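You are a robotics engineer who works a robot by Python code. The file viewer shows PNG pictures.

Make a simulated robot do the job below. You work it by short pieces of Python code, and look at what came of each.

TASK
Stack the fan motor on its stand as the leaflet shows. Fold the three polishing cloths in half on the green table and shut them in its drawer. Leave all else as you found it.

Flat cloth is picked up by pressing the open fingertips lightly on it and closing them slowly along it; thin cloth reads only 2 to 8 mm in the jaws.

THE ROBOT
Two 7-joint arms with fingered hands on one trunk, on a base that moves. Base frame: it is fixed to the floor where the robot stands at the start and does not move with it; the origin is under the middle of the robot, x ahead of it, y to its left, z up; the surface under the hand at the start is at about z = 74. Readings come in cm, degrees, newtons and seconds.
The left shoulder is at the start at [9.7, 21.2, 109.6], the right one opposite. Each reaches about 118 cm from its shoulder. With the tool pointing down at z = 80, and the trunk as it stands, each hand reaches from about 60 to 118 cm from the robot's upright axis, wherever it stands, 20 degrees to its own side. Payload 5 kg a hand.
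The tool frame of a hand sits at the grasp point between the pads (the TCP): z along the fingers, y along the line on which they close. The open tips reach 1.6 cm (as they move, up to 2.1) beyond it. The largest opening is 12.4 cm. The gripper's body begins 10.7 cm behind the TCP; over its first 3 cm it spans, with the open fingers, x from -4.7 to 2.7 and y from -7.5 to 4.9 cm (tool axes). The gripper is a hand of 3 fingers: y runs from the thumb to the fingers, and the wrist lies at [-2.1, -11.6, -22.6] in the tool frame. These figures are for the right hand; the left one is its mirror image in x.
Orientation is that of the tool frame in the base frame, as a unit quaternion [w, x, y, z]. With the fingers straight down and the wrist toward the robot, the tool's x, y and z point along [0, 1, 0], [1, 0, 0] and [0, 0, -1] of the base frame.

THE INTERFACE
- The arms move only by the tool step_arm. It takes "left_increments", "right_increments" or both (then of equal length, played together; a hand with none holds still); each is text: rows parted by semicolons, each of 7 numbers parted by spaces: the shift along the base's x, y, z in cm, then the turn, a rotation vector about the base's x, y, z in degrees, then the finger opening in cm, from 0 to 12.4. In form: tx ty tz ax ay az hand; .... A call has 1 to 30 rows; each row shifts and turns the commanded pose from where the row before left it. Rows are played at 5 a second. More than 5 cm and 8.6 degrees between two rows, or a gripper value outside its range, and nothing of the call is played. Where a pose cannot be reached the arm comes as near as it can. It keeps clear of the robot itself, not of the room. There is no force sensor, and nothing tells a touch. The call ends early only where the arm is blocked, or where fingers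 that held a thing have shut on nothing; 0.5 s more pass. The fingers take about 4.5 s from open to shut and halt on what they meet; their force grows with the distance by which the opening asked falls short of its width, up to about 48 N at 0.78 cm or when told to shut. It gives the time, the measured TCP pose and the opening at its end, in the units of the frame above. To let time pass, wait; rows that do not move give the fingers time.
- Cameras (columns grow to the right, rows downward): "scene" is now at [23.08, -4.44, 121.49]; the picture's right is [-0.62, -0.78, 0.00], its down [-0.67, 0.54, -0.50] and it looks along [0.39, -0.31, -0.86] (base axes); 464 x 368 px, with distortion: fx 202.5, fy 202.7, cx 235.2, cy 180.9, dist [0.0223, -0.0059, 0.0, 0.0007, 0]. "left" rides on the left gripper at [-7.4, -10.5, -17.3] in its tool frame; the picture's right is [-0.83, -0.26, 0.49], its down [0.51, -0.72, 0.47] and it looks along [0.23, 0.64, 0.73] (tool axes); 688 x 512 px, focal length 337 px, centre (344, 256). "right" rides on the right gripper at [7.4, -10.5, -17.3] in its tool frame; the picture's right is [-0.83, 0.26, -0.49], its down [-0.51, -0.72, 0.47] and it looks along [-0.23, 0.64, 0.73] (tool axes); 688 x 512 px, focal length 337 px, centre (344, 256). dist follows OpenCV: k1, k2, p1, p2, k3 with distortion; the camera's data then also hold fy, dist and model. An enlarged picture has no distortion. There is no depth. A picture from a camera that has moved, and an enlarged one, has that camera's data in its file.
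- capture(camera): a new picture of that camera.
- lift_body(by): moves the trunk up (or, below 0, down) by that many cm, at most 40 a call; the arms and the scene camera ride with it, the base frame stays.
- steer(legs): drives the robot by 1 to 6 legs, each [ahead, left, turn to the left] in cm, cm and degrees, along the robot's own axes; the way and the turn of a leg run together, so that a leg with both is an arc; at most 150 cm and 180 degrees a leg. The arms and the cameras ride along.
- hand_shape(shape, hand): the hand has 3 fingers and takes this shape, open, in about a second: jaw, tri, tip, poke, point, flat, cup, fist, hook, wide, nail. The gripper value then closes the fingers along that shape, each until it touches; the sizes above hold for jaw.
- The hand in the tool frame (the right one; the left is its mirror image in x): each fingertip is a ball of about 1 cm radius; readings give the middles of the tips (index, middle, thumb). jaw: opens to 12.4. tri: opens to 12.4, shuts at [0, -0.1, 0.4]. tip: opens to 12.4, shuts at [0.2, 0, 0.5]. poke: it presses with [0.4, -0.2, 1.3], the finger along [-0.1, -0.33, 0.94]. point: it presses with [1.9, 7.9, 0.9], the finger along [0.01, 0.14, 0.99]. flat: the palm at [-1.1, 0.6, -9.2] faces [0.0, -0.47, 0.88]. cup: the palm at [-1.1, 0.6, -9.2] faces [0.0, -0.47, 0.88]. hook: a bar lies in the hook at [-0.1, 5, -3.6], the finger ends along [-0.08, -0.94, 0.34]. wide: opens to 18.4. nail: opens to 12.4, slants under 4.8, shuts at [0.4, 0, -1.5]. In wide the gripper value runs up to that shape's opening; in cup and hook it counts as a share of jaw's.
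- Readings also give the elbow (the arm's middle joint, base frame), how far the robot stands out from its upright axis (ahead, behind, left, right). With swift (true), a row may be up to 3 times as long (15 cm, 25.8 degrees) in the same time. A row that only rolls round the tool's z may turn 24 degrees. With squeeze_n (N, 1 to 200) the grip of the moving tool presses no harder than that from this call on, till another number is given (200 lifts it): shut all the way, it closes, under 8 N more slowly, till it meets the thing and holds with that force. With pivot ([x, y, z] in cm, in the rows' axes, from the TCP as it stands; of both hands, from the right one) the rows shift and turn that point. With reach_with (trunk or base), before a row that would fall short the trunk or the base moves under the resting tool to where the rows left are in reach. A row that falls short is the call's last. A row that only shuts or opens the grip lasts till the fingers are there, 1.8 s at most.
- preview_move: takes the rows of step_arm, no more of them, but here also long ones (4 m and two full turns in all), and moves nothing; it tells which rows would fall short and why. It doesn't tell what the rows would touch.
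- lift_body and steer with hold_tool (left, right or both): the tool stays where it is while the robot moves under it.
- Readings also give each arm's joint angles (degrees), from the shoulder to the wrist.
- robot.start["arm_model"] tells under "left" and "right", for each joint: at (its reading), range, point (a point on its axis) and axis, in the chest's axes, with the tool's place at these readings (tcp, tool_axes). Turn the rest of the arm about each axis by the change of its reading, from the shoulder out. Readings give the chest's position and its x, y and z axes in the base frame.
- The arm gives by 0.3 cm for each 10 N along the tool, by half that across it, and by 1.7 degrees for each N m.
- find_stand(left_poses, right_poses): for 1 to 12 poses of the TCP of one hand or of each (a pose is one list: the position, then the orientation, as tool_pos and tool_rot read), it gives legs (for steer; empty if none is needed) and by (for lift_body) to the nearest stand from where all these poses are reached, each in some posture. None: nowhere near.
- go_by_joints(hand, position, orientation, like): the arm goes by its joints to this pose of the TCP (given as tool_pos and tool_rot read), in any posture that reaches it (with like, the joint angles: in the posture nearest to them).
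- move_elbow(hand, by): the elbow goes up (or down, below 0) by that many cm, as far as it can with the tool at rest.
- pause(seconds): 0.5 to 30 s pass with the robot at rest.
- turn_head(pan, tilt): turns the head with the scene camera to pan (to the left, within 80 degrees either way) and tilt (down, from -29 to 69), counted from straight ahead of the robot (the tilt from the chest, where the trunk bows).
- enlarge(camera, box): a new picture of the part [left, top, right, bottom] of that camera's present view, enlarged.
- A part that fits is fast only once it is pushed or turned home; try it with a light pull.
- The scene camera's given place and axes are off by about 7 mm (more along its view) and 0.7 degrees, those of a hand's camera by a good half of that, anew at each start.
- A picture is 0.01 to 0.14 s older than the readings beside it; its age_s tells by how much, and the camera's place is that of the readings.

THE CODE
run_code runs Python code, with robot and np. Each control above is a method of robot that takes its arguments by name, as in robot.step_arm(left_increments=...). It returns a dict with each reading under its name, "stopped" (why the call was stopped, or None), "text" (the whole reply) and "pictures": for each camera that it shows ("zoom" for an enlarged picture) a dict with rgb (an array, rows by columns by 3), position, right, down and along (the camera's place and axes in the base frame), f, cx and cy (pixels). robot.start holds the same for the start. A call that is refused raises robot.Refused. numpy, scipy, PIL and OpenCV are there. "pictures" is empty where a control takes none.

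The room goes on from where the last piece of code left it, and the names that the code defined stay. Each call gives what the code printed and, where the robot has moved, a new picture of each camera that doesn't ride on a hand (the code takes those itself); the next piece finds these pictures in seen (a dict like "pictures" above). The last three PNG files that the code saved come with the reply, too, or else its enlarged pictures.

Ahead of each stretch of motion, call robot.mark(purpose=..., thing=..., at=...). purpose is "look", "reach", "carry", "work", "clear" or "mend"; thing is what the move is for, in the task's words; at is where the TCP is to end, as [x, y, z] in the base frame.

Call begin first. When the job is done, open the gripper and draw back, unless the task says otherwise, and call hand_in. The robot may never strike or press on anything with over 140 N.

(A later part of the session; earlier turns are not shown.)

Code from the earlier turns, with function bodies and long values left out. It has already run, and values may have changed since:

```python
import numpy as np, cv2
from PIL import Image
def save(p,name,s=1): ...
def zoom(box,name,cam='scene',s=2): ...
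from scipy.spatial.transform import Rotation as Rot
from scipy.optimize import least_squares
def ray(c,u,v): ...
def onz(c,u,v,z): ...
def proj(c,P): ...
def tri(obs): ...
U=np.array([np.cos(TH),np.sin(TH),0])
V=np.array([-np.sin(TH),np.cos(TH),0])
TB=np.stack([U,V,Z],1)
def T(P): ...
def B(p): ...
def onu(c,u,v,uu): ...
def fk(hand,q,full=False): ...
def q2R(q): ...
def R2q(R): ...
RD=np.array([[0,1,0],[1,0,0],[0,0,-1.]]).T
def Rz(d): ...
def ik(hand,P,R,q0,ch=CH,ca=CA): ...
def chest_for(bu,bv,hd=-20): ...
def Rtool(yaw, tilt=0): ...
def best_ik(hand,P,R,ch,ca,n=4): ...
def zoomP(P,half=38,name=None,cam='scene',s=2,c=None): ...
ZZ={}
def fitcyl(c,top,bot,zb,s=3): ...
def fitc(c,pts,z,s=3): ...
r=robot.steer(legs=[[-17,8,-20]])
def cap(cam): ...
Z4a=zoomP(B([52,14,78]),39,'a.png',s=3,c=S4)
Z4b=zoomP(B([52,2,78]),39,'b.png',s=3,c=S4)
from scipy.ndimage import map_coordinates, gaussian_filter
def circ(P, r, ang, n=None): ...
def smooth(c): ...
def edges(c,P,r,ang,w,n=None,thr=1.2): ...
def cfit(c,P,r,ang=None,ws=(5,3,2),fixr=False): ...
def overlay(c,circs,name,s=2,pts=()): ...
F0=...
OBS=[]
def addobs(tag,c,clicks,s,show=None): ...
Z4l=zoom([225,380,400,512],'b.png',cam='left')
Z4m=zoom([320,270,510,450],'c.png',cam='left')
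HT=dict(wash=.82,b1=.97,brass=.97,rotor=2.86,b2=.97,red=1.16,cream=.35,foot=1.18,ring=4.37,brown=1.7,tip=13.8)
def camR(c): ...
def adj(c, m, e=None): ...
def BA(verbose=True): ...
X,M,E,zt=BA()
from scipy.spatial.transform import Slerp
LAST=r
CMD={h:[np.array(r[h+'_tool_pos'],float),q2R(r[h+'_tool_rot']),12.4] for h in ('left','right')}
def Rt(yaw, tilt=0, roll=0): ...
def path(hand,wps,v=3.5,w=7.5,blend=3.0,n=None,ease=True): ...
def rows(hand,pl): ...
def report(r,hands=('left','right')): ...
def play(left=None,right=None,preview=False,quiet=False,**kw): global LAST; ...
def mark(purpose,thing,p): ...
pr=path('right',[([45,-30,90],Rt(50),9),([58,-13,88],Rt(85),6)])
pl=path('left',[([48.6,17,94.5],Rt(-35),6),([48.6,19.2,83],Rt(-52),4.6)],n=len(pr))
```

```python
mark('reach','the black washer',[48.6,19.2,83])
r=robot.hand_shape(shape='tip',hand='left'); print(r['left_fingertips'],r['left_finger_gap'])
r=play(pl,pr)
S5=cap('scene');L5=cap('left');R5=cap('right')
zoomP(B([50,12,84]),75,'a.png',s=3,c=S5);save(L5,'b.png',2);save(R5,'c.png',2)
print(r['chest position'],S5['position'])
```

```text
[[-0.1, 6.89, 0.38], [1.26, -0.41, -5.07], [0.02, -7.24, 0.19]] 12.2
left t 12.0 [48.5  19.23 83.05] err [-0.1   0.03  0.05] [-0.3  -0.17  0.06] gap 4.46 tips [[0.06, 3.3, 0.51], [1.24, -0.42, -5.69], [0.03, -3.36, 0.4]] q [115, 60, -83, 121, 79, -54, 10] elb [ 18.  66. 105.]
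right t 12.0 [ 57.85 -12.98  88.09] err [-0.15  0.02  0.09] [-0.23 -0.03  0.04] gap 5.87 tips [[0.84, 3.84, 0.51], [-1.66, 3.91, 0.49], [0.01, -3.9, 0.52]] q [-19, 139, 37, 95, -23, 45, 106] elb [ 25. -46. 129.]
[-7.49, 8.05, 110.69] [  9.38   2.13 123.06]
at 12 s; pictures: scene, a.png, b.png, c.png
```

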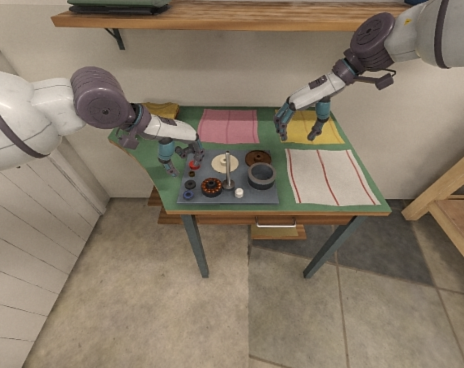

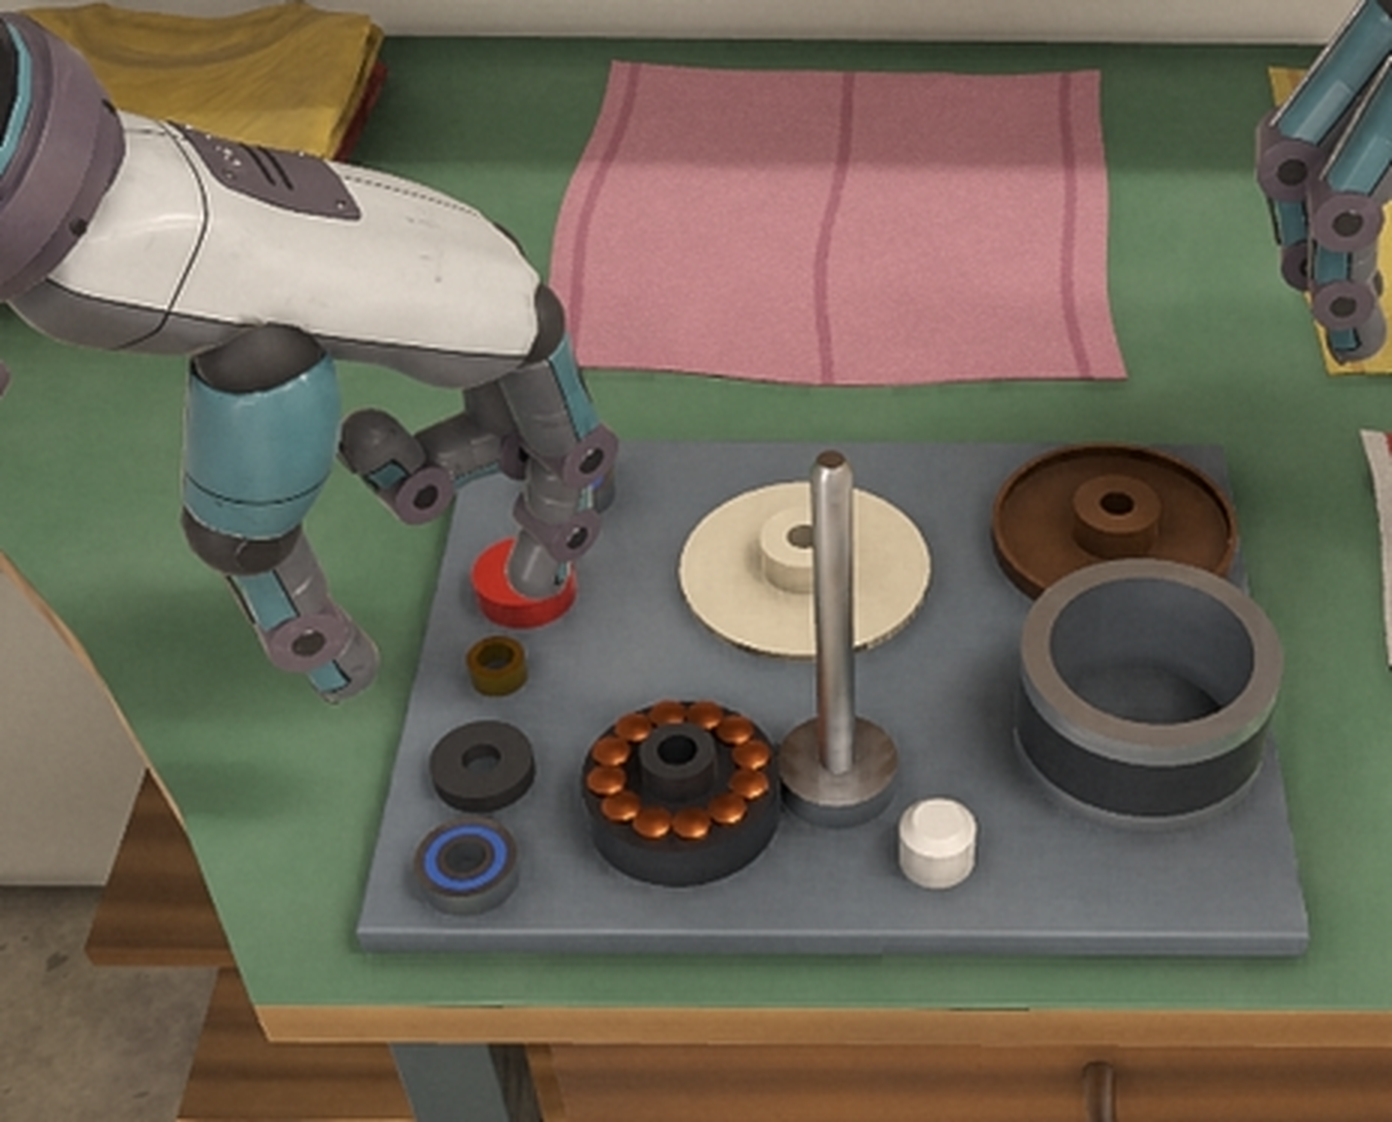

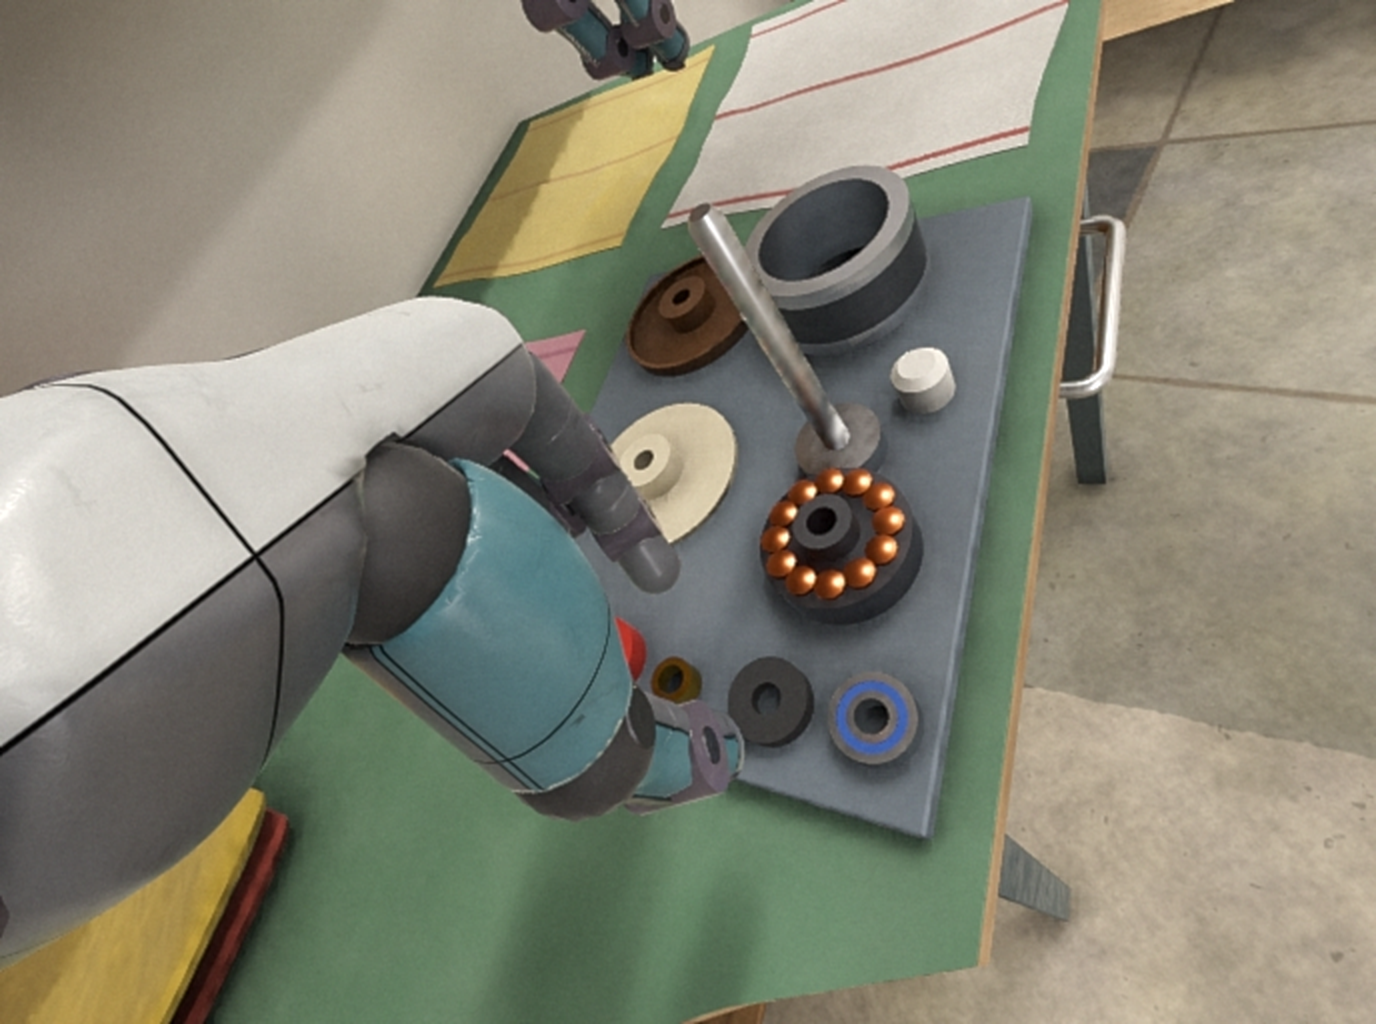

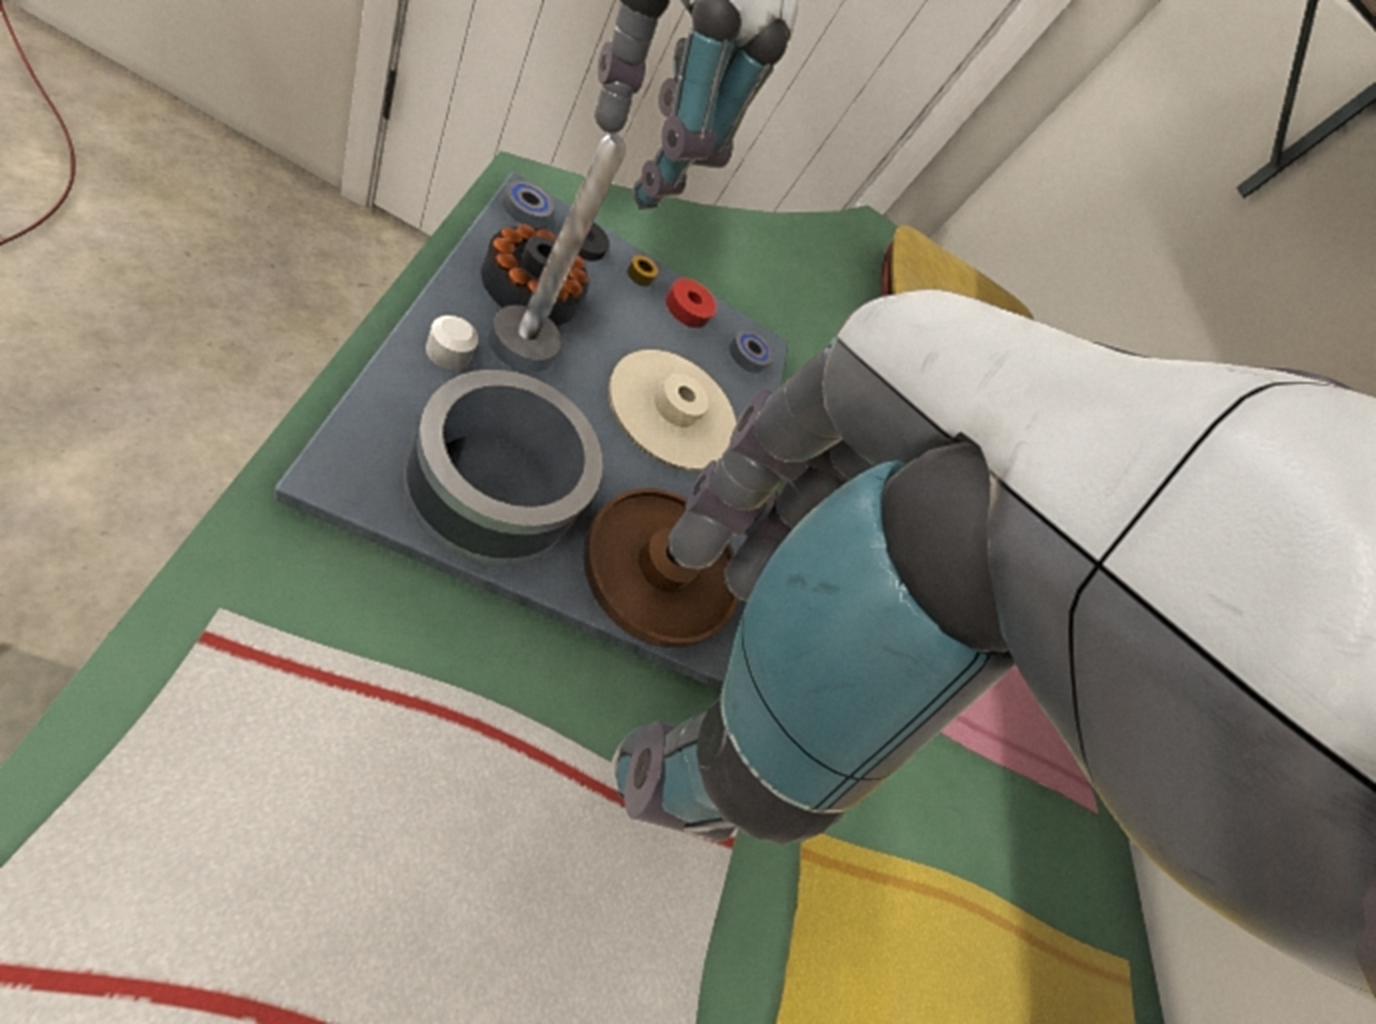

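```python
for n in F0: F0[n]=(*X[n],F0[n][3])
F0['cap']=(45.25,4.15,77.1,.8); HT['cap']=2.0
CAMN={'S':'scene','L':'left','R':'right'}
def locate(c,n,m,search=14):
    # coarse search of a feature circle in picture c (adjusted by mount m)
    ca=adj(c,m); smooth(c); ca['_sm']=c['_sm']
    P=B(F0[n][:3]); r_=F0[n][3]
    return coarse(ca,P,r_,search)
def coarse(ca,P,r_,search=14,ang=np.arange(0,360,6.)):
    im=smooth(ca)
    if '_g' not in ca:
        gy,gx=np.gradient(gaussian_filter(im,(0.7,0.7,0)),axis=(0,1)); ca['_g']=(gx,gy)
    gx,gy=ca['_g']
    p=proj(ca,circ(P,r_,ang));t=proj(ca,circ(P,r_,ang+.5))-p;t/=np.linalg.norm(t,axis=1)[:,None]
    H,W=im.shape[:2]
    d=np.arange(-search,search+1); dx,dy=np.meshgrid(d,d)
    xi=np.clip((p[:,0,None,None]+dx).astype(int),0,W-1); yi=np.clip((p[:,1,None,None]+dy).astype(int),0,H-1)
    sc=np.linalg.norm(gx[yi,xi]*t[:,1,None,None,None]-gy[yi,xi]*t[:,0,None,None,None],axis=-1)
    sc=np.sqrt(np.minimum(sc,8)).mean(0); j=np.unravel_index(sc.argmax(),sc.shape)
    c0=proj(ca,P)[0]+[dx[j],dy[j]]
    P2,r2,q=cfit(ca,onz(ca,*c0,P[2]),r_,ang=None if len(ang)==60 else ang,ws=(3,2))
    return P2,r2,q,proj(ca,P2)[0]
def survey(tag,names,full=None,half=None,qmin=.7,search=30,store=True):
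    cam=CAMN[tag[0]]; full=cap(cam) if full is None else full
    out=[]
    for n in names:
        P=B(F0[n][:3]); fa=adj(full,M[tag[0]])
        hw=half or max(39 if cam=='scene' else 58, 1.7*F0[n][3]*full['f']/((P-full['position'])@full['along'])*1.3)
        z=zoomP(P,hw,None,cam,c=fa)
        P2,r2,q,uv=locate(z,n,M[tag[0]],search)
        print(tag,n,T(P2-P),round(r2,3),round(q,2))
        if q>=qmin and abs(r2/F0[n][3]-1)<.06:
            o=(tag,{k:v for k,v in z.items() if k[0]!='_' and k!='rgb'},n,uv,r2,q); out.append(o)
    if store: OBS.extend(out)
    return out
survey('S5',['wash','b1','brass','rotor','cream','foot','tip','ring','brown','cap'],S5,search=8)
survey('L5',['wash','b1','brass','rotor','foot','tip','ring','brown','cap'],L5)
survey('R5',['b1','brass','red','b2','cream','foot','tip','ring','cap'],R5,search=40)
X,M,E,zt=BA()
for n in F0: F0[n]=(*X[n],F0[n][3])
def tips(r,h):
    return np.array(r[h+'_tool_pos'])+np.array(r[h+'_fingertips'])@q2R(r[h+'_tool_rot']).T
def ball(c,P,rad=1.0):
    n=P-c['position']; return (P,rad,n)
def showtips(r,h,cam,name,half,ev=None,extra=()):
    tp=tips(r,h); k=cam[0].upper(); f=adj(cap(cam),M[k])
    z=adj(zoomP((tp[0]+tp[2])/2+[0,0,.5],half,None,cam,c=f),M[k],ev)
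    overlay(z,[ball(z,t) for t in tp]+list(extra),name,s=3 if cam=='scene' else 2); return z
showtips(LAST,'left','scene','a.png',39);showtips(LAST,'left','left','b.png',100);showtips(LAST,'left','right','c.png',58,E['R5'])
```

```text
S5 wash [-0. -0.  0.] 1.701 0.94
S5 b1 [-0.01 -0.01  0.  ] 1.266 1.0
S5 brass [ 0.   -0.01  0.  ] 0.984 1.0
S5 rotor [-0.   -0.01  0.  ] 0.633 1.0
S5 cream [ 0.   -0.02  0.  ] 4.609 0.97
S5 foot [-0.01 -0.    0.  ] 1.988 0.89
S5 tip [-0.01 -0.01  0.  ] 0.389 1.0
S5 ring [-0.01 -0.01  0.  ] 3.335 1.0
S5 brown [ 0.   -0.02  0.  ] 0.627 1.0
S5 cap [ 0.08 -0.06  0.  ] 0.813 0.84
L5 wash [-0.03 -0.34  0.  ] 1.653 0.58
L5 b1 [ 0.35 -0.11  0.  ] 1.259 0.17
L5 brass [-0.25 -0.3   0.  ] 0.985 0.46
L5 rotor [ 0.38 -0.44  0.  ] 0.614 0.3
L5 foot [ 0.39 -0.56  0.  ] 1.999 0.38
L5 tip [0.11 0.08 0.  ] 0.396 0.28
L5 ring [ 0.43 -0.71  0.  ] 3.373 0.99
L5 brown [ 0.57 -0.76  0.  ] 0.645 1.0
L5 cap [ 0.41 -0.65  0.  ] 0.807 0.78
R5 b1 [-0.3   1.21  0.  ] 1.292 1.0
R5 brass [-0.12  1.31  0.  ] 1.026 1.0
R5 red [-0.03  1.37  0.  ] 1.85 0.92
R5 b2 [0.16 1.38 0.  ] 1.302 1.0
R5 cream [-0.12  1.15  0.  ] 4.585 0.23
R5 foot [-0.21  0.91  0.  ] 1.978 0.24
R5 tip [-0.6   0.47  0.  ] 0.395 0.38
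R5 ring [-0.35  0.74  0.  ] 3.216 0.16
R5 cap [-0.29  0.82  0.  ] 0.815 0.76
rms 0.0726806144084056 zt 75.52057765325164
wash [48.43 19.14 76.31] 0.79
b1 [44.21 18.95 76.45] 0.93
brass [52.94 19.3  76.48] 0.96
rotor [47.01 12.34 78.5 ] 2.98
b2 [62.56 17.85 76.51] 0.99
red [57.05 18.91 76.69] 1.17
cream [58.38  8.8  75.88] 0.36
foot [48.27  7.31 76.67] 1.15
ring [50.44 -2.89 79.84] 4.31
brown [60.36 -2.7  77.28] 1.76
tip [48.27  7.31 89.47] 13.95
cap [45.1   4.04 77.51] 1.99
{'S': array([-0.27, -0.2 , -0.83, -0.39,  0.66, -0.16]), 'L': array([ 0.1 ,  0.1 , -0.26, -0.04, -0.23,  0.01]), 'R': array([ 0.02,  0.11,  0.06, -0.16, -0.23,  0.1 ])}
{'L4': array([-0.01,  0.03,  0.02,  0.06, -0.22,  0.02]), 'L5': array([-0.12,  0.11, -0.04,  0.08,  0.05,  0.04]), 'R5': array([ 0.05, -0.08, -0.06, -0.07,  0.18, -0.04]), 'S3': array([-0.02, -0.01,  0.  , -0.01,  0.  , -0.  ]), 'S4': array([ 0.01,  0.01,  0.  ,  0.  , -0.  , -0.  ]), 'S5': array([ 0.01, -0.  , -0.  ,  0.  , -0.  ,  0.  ])}
at 12 s; pictures: a.png, b.png, c.png
```

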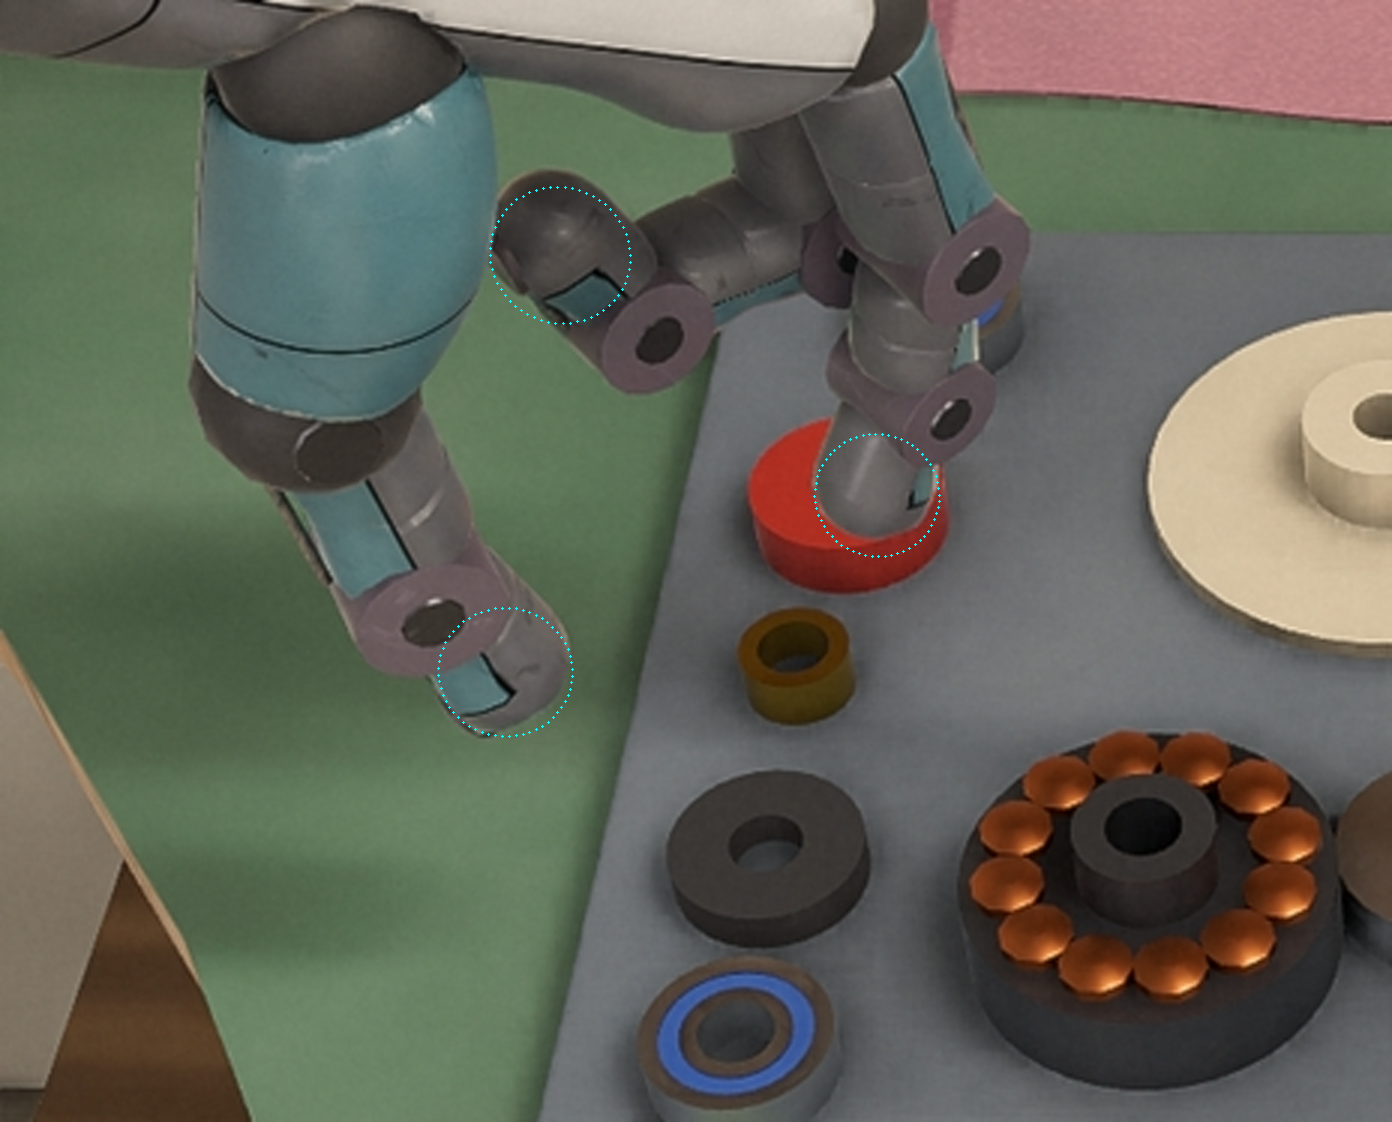

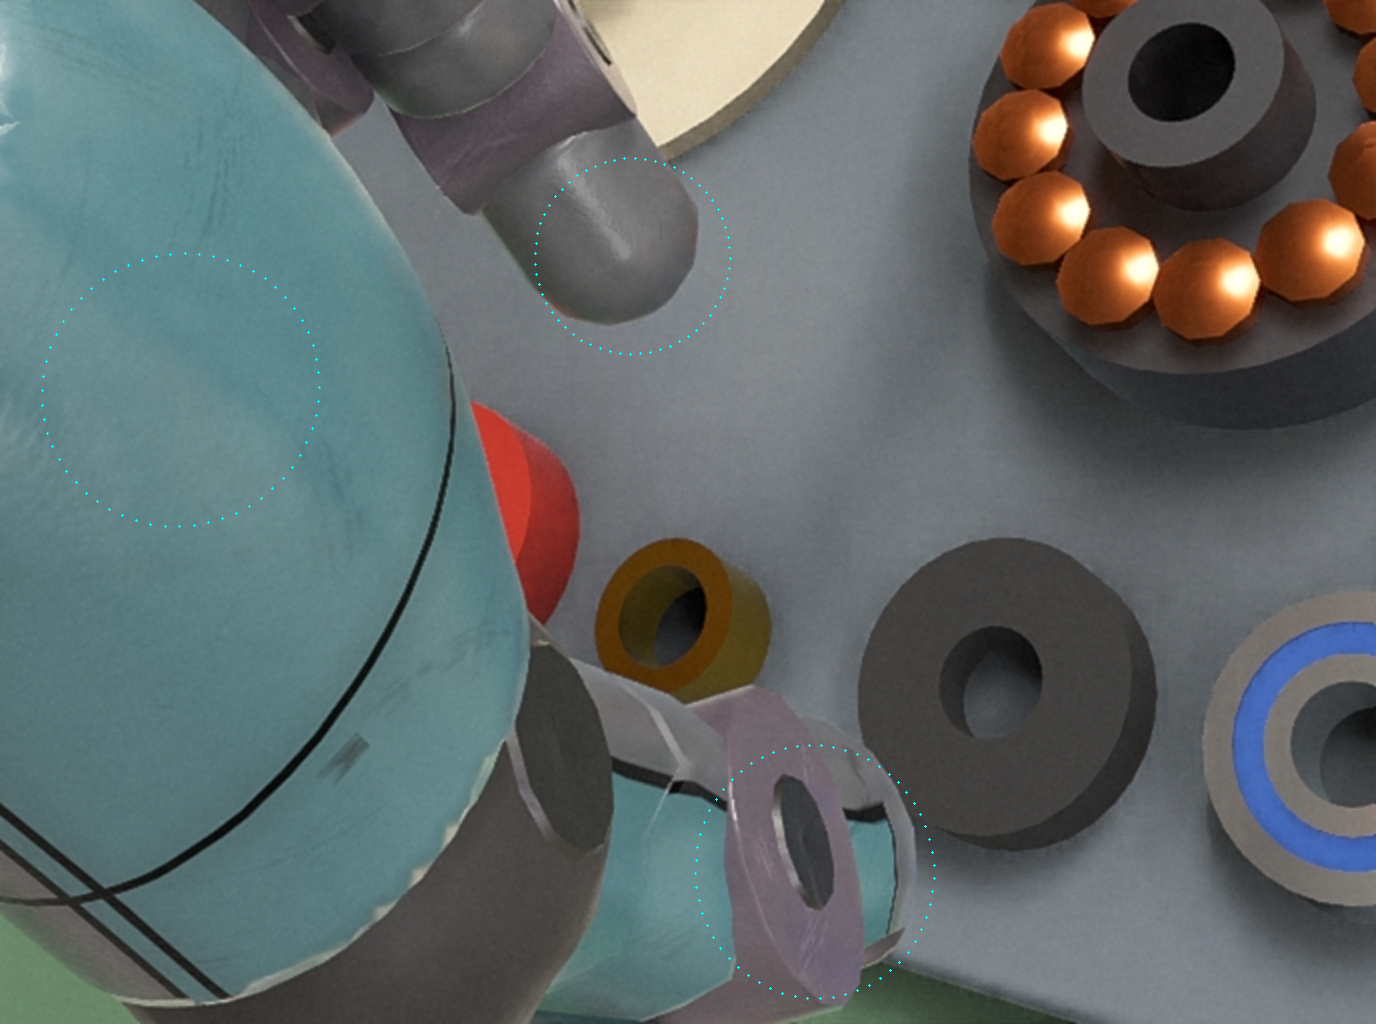

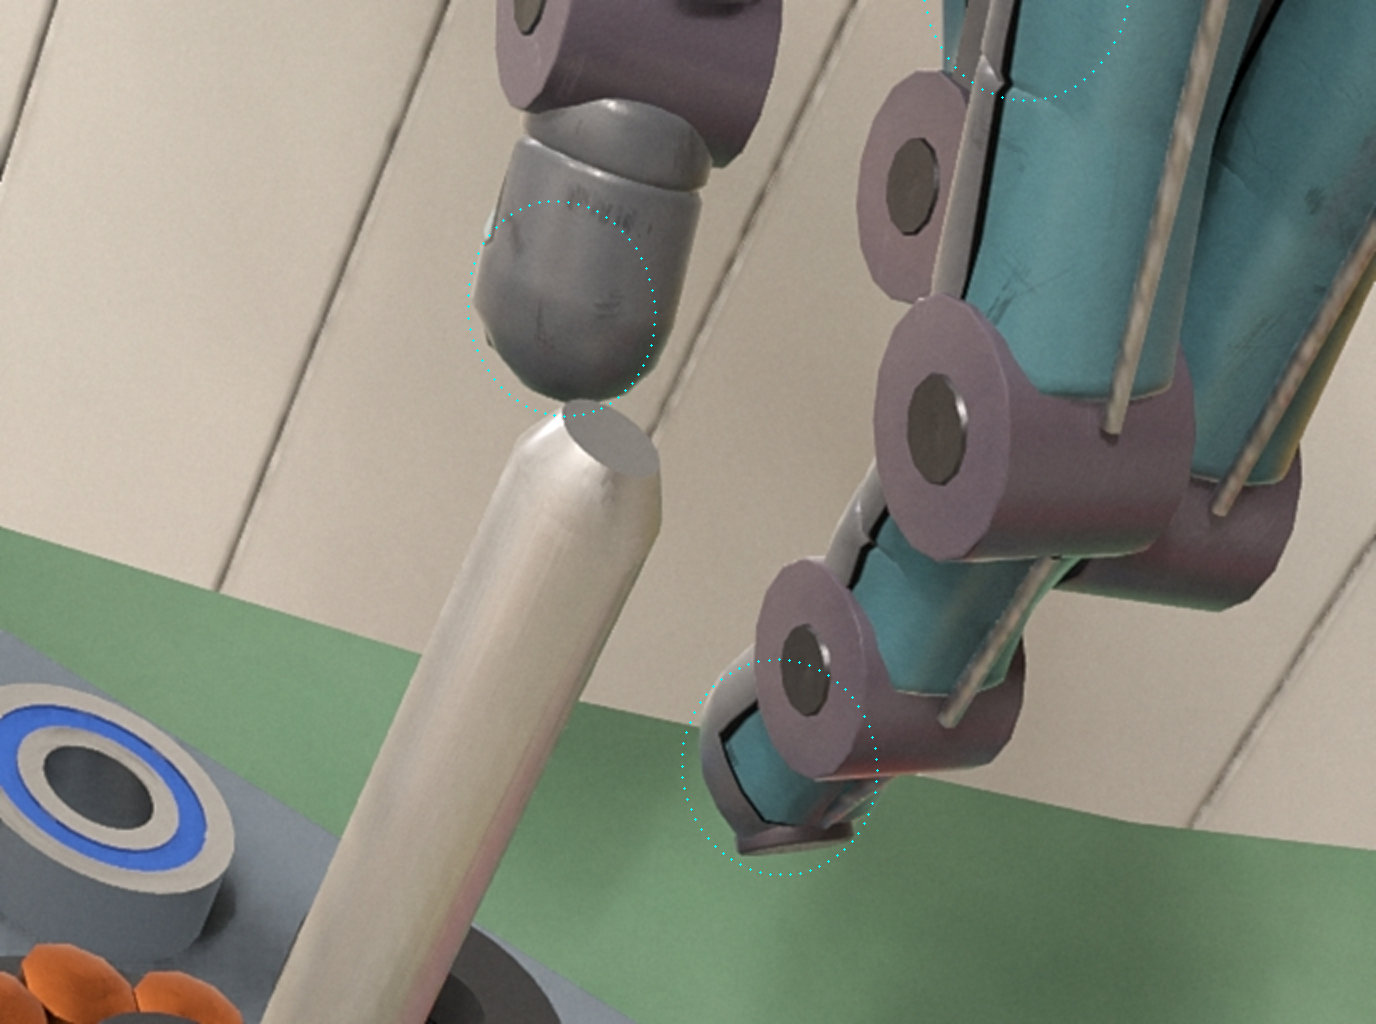

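```python
OBS=[o for o in OBS if o[0] not in ('L5','R5')]
def meta(z): return {k:v for k,v in z.items() if k[0]!='_' and k!='rgb'}
def survey(tag,names,full=None,half=None,qmin=.7,search=30,store=True,ev=None,quiet=False):
    cam=CAMN[tag[0]]; full=cap(cam) if full is None else full
    out=[]; ev=E.get(tag) if ev is None else ev
    for n in names:
        P=B(F0[n][:3]); fa=adj(full,M[tag[0]],ev)
        hw=half or max(39 if cam=='scene' else 58, 1.7*F0[n][3]*full['f']/((P-full['position'])@full['along'])*1.3)
        z=zoomP(P,hw,None,cam,c=fa)
        P2,r2,q,uv=coarse(adj(z,M[tag[0]],ev),P,F0[n][3],search)
        if not quiet: print(tag,n,T(P2-P),round(r2,3),round(q,2))
        if q>=qmin and abs(r2/F0[n][3]-1)<.06:
            out.append((tag,meta(z),n,uv,r2,q))
    if store: OBS.extend(out)
    return out
survey('L5',['wash','b1','brass','rotor','foot','tip','ring','brown','cap'],L5,search=8,qmin=.6)
survey('R5',['b1','brass','red','b2','cream','foot','tip','ring','cap'],R5,search=8,qmin=.6)
tp=tips(LAST,'left')
def rawzoom(cam,half):
    f=adj(cap(cam),M[cam[0].upper()]); return meta(zoomP((tp[0]+tp[2])/2+[0,0,.5],half,None,cam,c=f))
zs,zl,zr=rawzoom('scene',39),rawzoom('left',100),rawzoom('right',58)
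# fingertip observations: (view tag, cam, hand-view tag, reckoned point, uv, sigma px)
TOBS=[('S5',zs,'L5',tp[0],np.array([873,482])/3,1.0),('S5',zs,'L5',tp[2],np.array([506,660])/3,1.5),('L5',zl,'L5',tp[0],np.array([607,232])/2,1.5),('R5',zr,'L5',tp[0],np.array([790,750])/2,2.5),('R5',zr,'L5',tp[2],np.array([576,292])/2,2.5)]
def applyE(tag,P,E_):
    c0=next(o[1] for o in OBS if o[0]==tag)['position']; e=E_[tag]
    return c0+e[:3]+Rot.from_rotvec(np.radians(e[3:])).apply(P-c0)
def BA(verbose=True):
    names=list(F0); tags=sorted({o[0] for o in OBS})
    def unpack(x):
        X={n:x[3*i:3*i+3] for i,n in enumerate(names)};k=3*len(names)
        M={c:x[k+6*i:k+6*i+6] for i,c in enumerate('SLR')};k+=18
        E={t:x[k+6*i:k+6*i+6] for i,t in enumerate(tags)}
        return X,M,E,x[-1]
    def f(x):
        X,M,E,zt=unpack(x);res=[]
        for tag,c,n,uv,r,q in OBS:
            res+=list((proj(adj(c,M[tag[0]],E[tag]),B(X[n]))[0]-uv)/0.4)
        for tag,c,ht,P,uv,sg in TOBS:
            res+=list((proj(adj(c,M[tag[0]],E[tag]),applyE(ht,P,E))[0]-uv)/sg)
        for n in names: res.append((X[n][2]-zt-HT[n])/(0.04+0.01*HT[n]))
        res+=list((X['tip'][:2]-X['foot'][:2])/0.01)
        res+=list(M['S']/[.35,.35,.6,.45,.45,.45])
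        for c in 'LR': res+=list(M[c]/[.2,.2,.3,.25,.25,.25])
        for t in tags: res+=list(E[t]/([.05]*3+[.05]*3 if t[0]=='S' else [.2]*3+[.2]*3))
        return np.array(res)
    x0=np.r_[np.concatenate([F0[n][:3] for n in names]),np.zeros(18+6*len(tags)),75.2]
    s=least_squares(f,x0,loss='soft_l1')
    X,M,E,zt=unpack(s.x)
    if verbose:
        print('rms',np.sqrt(np.mean(s.fun[:2*len(OBS)]**2))*.4,'zt',zt,'tipres',s.fun[2*len(OBS):2*len(OBS)+2*len(TOBS)])
        for n in names: print(n,X[n],round(X[n][2]-zt,2))
        print(M);print(E)
    return X,M,E,zt
X,M,E,zt=BA()
for n in F0: F0[n]=(*X[n],F0[n][3])
P=np.array(LAST['left_tool_pos']);print('true-reckoned',T(applyE('L5',P,E)-P))
```

```text
L5 wash [-0.03 -0.07  0.  ] 1.687 0.9
L5 b1 [-0.02 -0.1   0.  ] 1.267 1.0
L5 brass [-0.04 -0.07  0.  ] 0.988 0.91
L5 rotor [-0.02 -0.04  0.  ] 0.635 1.0
L5 foot [-0.01 -0.05  0.  ] 1.984 0.72
L5 tip [-0.08  0.03  0.  ] 0.391 1.0
L5 ring [-0.  0.  0.] 3.314 1.0
L5 brown [-0.  0.  0.] 0.633 1.0
L5 cap [ 0. -0.  0.] 0.795 0.76
R5 b1 [0. 0. 0.] 1.258 1.0
R5 brass [ 0.   -0.01  0.  ] 0.996 1.0
R5 red [-0. -0.  0.] 1.789 0.98
R5 b2 [0. 0. 0.] 1.259 1.0
R5 cream [-0.04  0.04  0.  ] 4.587 0.83
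R5 foot [-0.03  0.03  0.  ] 1.984 0.83
R5 tip [-0.08 -0.11  0.  ] 0.393 0.88
R5 ring [-0.06  0.04  0.  ] 3.312 1.0
R5 cap [-0.  0.  0.] 0.793 0.88
rms 0.07485906461684626 zt 75.29015083434834 tipres [ 0.44  0.1  -0.99 -0.3   0.15  0.1   0.3  -0.04 -0.51  0.11]
wash [48.32 19.14 76.06] 0.77
b1 [44.06 18.94 76.26] 0.97
brass [52.82 19.29 76.25] 0.96
rotor [46.88 12.34 78.27] 2.98
b2 [62.47 17.84 76.25] 0.96
red [56.95 18.9  76.45] 1.16
cream [58.25  8.79 75.65] 0.36
foot [48.12  7.31 76.46] 1.17
ring [50.29 -2.89 79.62] 4.33
brown [60.24 -2.73 77.05] 1.76
tip [48.13  7.31 89.25] 13.96
cap [44.96  4.04 77.27] 1.98
{'S': array([-0.33,  0.07, -0.76, -0.37,  0.71, -0.12]), 'L': array([ 0.29,  0.34, -0.28, -0.05, -0.06,  0.05]), 'R': array([ 0.02,  0.19,  0.05, -0.16, -0.4 ,  0.13])}
{'L4': array([ 0.05,  0.1 , -0.  ,  0.04, -0.39,  0.03]), 'L5': array([-0.06,  0.03,  0.05,  0.08,  0.01, -0.01]), 'R5': array([ 0.05, -0.14, -0.07, -0.06,  0.29, -0.03]), 'S3': array([-0.02,  0.  ,  0.  , -0.01, -0.  ,  0.  ]), 'S4': array([ 0.01,  0.  ,  0.  , -0.  ,  0.  , -0.  ]), 'S5': array([ 0.01, -0.  , -0.  ,  0.  ,  0.  , -0.  ])}
true-reckoned [-0.08  0.02  0.04]
at 12 s; pictures: 101_zoom.png, 103_zoom.png, 105_zoom.png
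```

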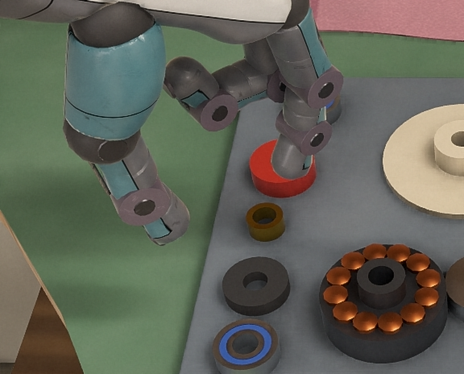

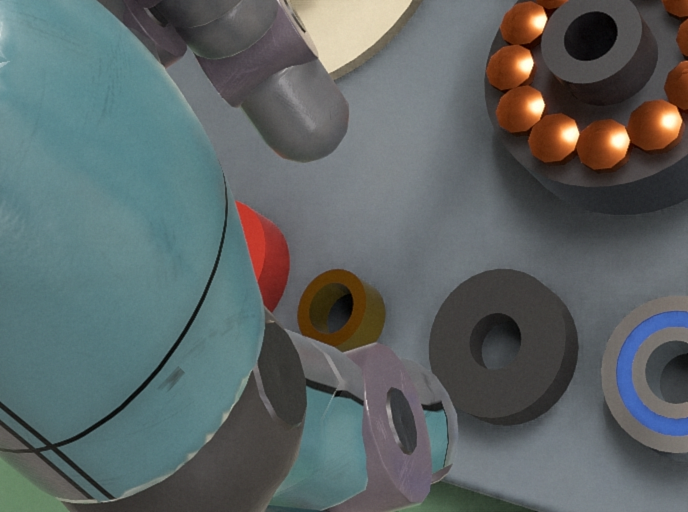

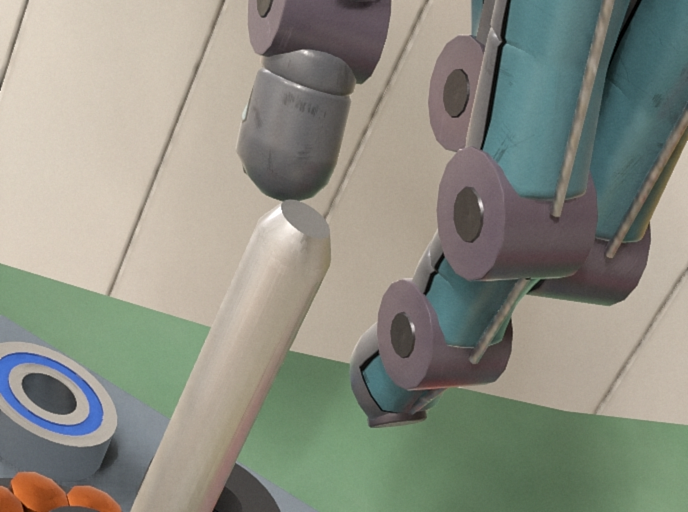

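```python
def solveE(obs,k,rs=.25):
    def f(e):
        res=[]
        for tag,c,n,uv,r_,q in obs: res+=list((proj(adj(c,M[k],e),B(F0[n][:3]))[0]-uv)/0.6)
        return np.r_[res,e/([.3]*3+[rs]*3)]
    s=least_squares(f,np.zeros(6),loss='soft_l1'); return s.x,np.sqrt(np.mean(s.fun[:-6]**2))*.6
FKE={'left':np.array([-.08,.02,.04]),'right':np.zeros(3)}; EV={'L':np.zeros(6),'R':np.zeros(6),'S':np.zeros(6)}
def where(hand,names,search=25,quiet=True):
    k=hand[0].upper(); full=cap(hand)
    obs=survey(k+'x',names,full,search=search,store=False,ev=EV[k],qmin=.6,quiet=quiet)
    e,rms=solveE(obs,k); EV[k]=e
    P=np.array(LAST[hand+'_tool_pos']); c0=full['position']
    Pt=c0+e[:3]+Rot.from_rotvec(np.radians(e[3:])).apply(P-c0)
    FKE[hand]=T(Pt-P); print(hand,'seen',[o[2] for o in obs],'rms %.2f'%rms,'true-reckoned',FKE[hand],'rot',T(e[3:])); return e
def tcp_for(hand,mid,R,off=(0.04,0,0.45)):
    return np.array(mid,float)-T(R@np.array(off))-FKE[hand]
Rg=Rt(-52,0,-22)
goal=tcp_for('left',[*X['wash'][:2],zt+1.08],Rg); print(goal)
mark('reach','the black washer',goal)
r=play(path('left',[(goal+[0,0,1.2],Rg,4.4)],v=2.5,w=6))
where('left',['wash','b1','rotor','foot','tip','cap','ring'],quiet=False)
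showtips(LAST,'left','scene','a.png',39);showtips(LAST,'left','left','b.png',110,EV['L'])
```

```text
[48.51 19.2  76.76]
left t 13.5 [48.39 19.22 78.04] err [-0.11  0.02  0.08] [-0.12  0.15 -0.05] gap 4.46 tips [[-0.09, 3.18, 0.54], [1.24, -0.42, -5.69], [0.04, -3.26, 0.43]] q [107, 59, -80, 108, 104, -52, -5] elb [ 18.  66. 101.]
Lx wash [ 0.04 -0.01  0.  ] 1.687 0.68
Lx b1 [ 0.06 -0.01  0.  ] 1.263 1.0
Lx rotor [0.05 0.03 0.  ] 0.635 1.0
Lx foot [0.05 0.03 0.  ] 1.982 0.7
Lx tip [0.02 0.19 0.  ] 0.391 0.96
Lx cap [0.07 0.04 0.  ] 0.796 0.87
Lx ring [0.05 0.09 0.  ] 3.311 0.87
left seen ['wash', 'b1', 'rotor', 'foot', 'tip', 'cap', 'ring'] rms 0.09 true-reckoned [-0.08  0.04  0.1 ] rot [ 0.07 -0.07 -0.02]
at 14 s; pictures: scene, a.png, b.png
```

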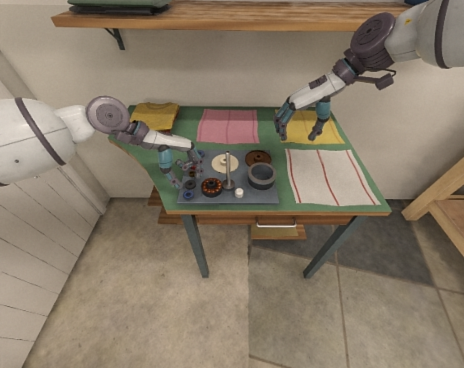

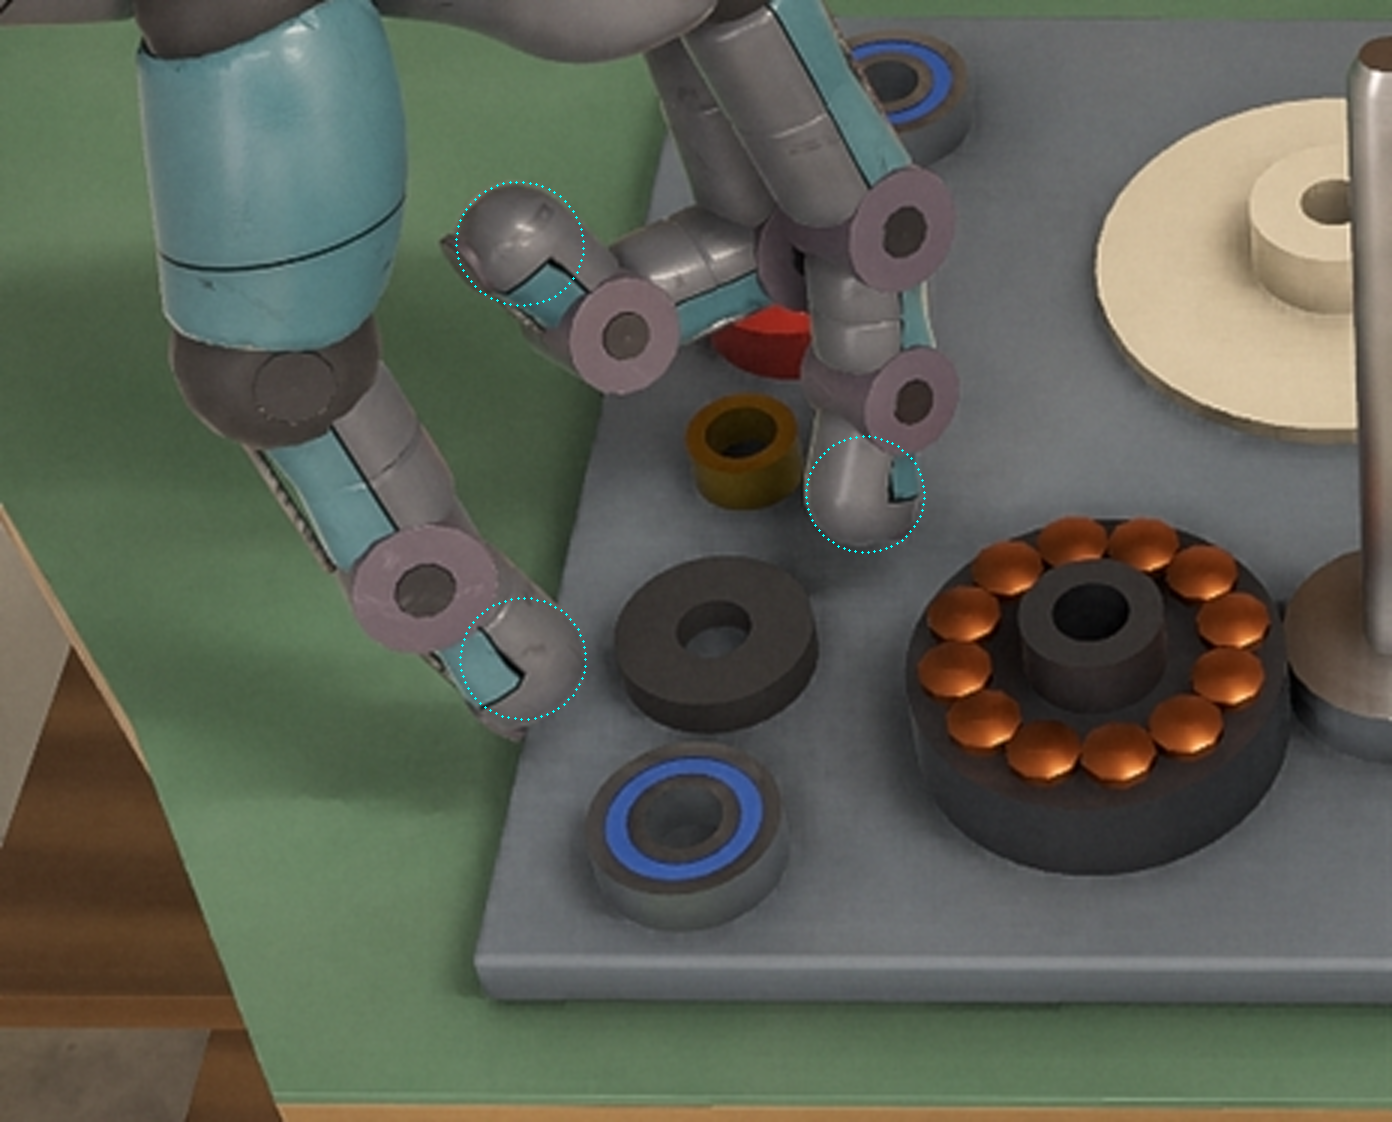

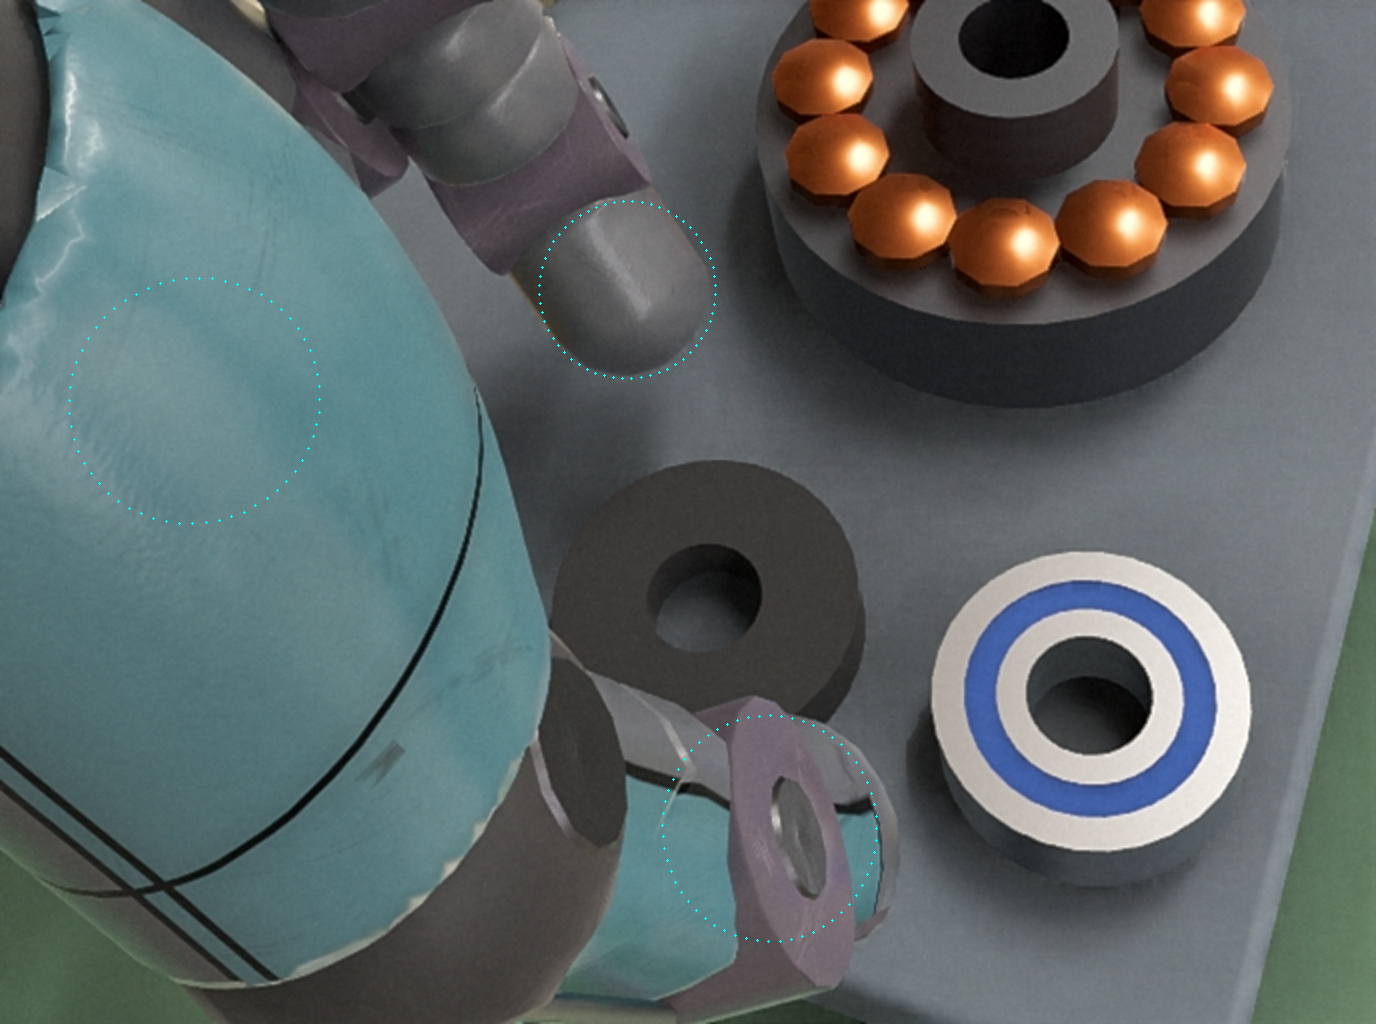

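```python
def sync(h):
    CMD[h][0]=np.array(LAST[h+'_tool_pos'],float); CMD[h][1]=q2R(LAST[h+'_tool_rot'])
sync('left');sync('right')
goal=tcp_for('left',[*X['wash'][:2],zt+1.1],Rg,off=(-0.02,-0.04,0.48)); print(goal)
r=play(path('left',[(goal,Rg,4.4)],v=.7,ease=False))
def grip(hand,g,n=1,**kw):
    return play(**{hand:[(CMD[hand][0],CMD[hand][1],g)]*n},**kw)
r=grip('left',0,1,squeeze_n=7)
showtips(LAST,'left','scene','a.png',39);showtips(LAST,'left','left','b.png',110,EV['L'])
```

```text
[48.58 19.18 76.73]
left t 14.2 [48.59 19.22 76.88] err [0.01 0.03 0.15] [0.   0.21 0.03] gap 4.5 tips [[-0.09, 3.18, 0.54], [1.24, -0.42, -5.69], [0.04, -3.26, 0.43]] q [107, 58, -81, 108, 104, -51, -6] elb [ 18.  65. 101.]
left t 15.9 [48.59 19.18 77.02] err [ 0.01 -0.01  0.29] [-0.06  0.05 -0.05] gap 2.38 tips [[-0.34, 1.58, 0.46], [1.27, -0.43, -6.23], [-0.06, -2.29, 0.31]] q [107, 58, -81, 108, 104, -51, -6] elb [ 18.  65. 101.]
at 16 s; pictures: scene, a.png, b.png
```

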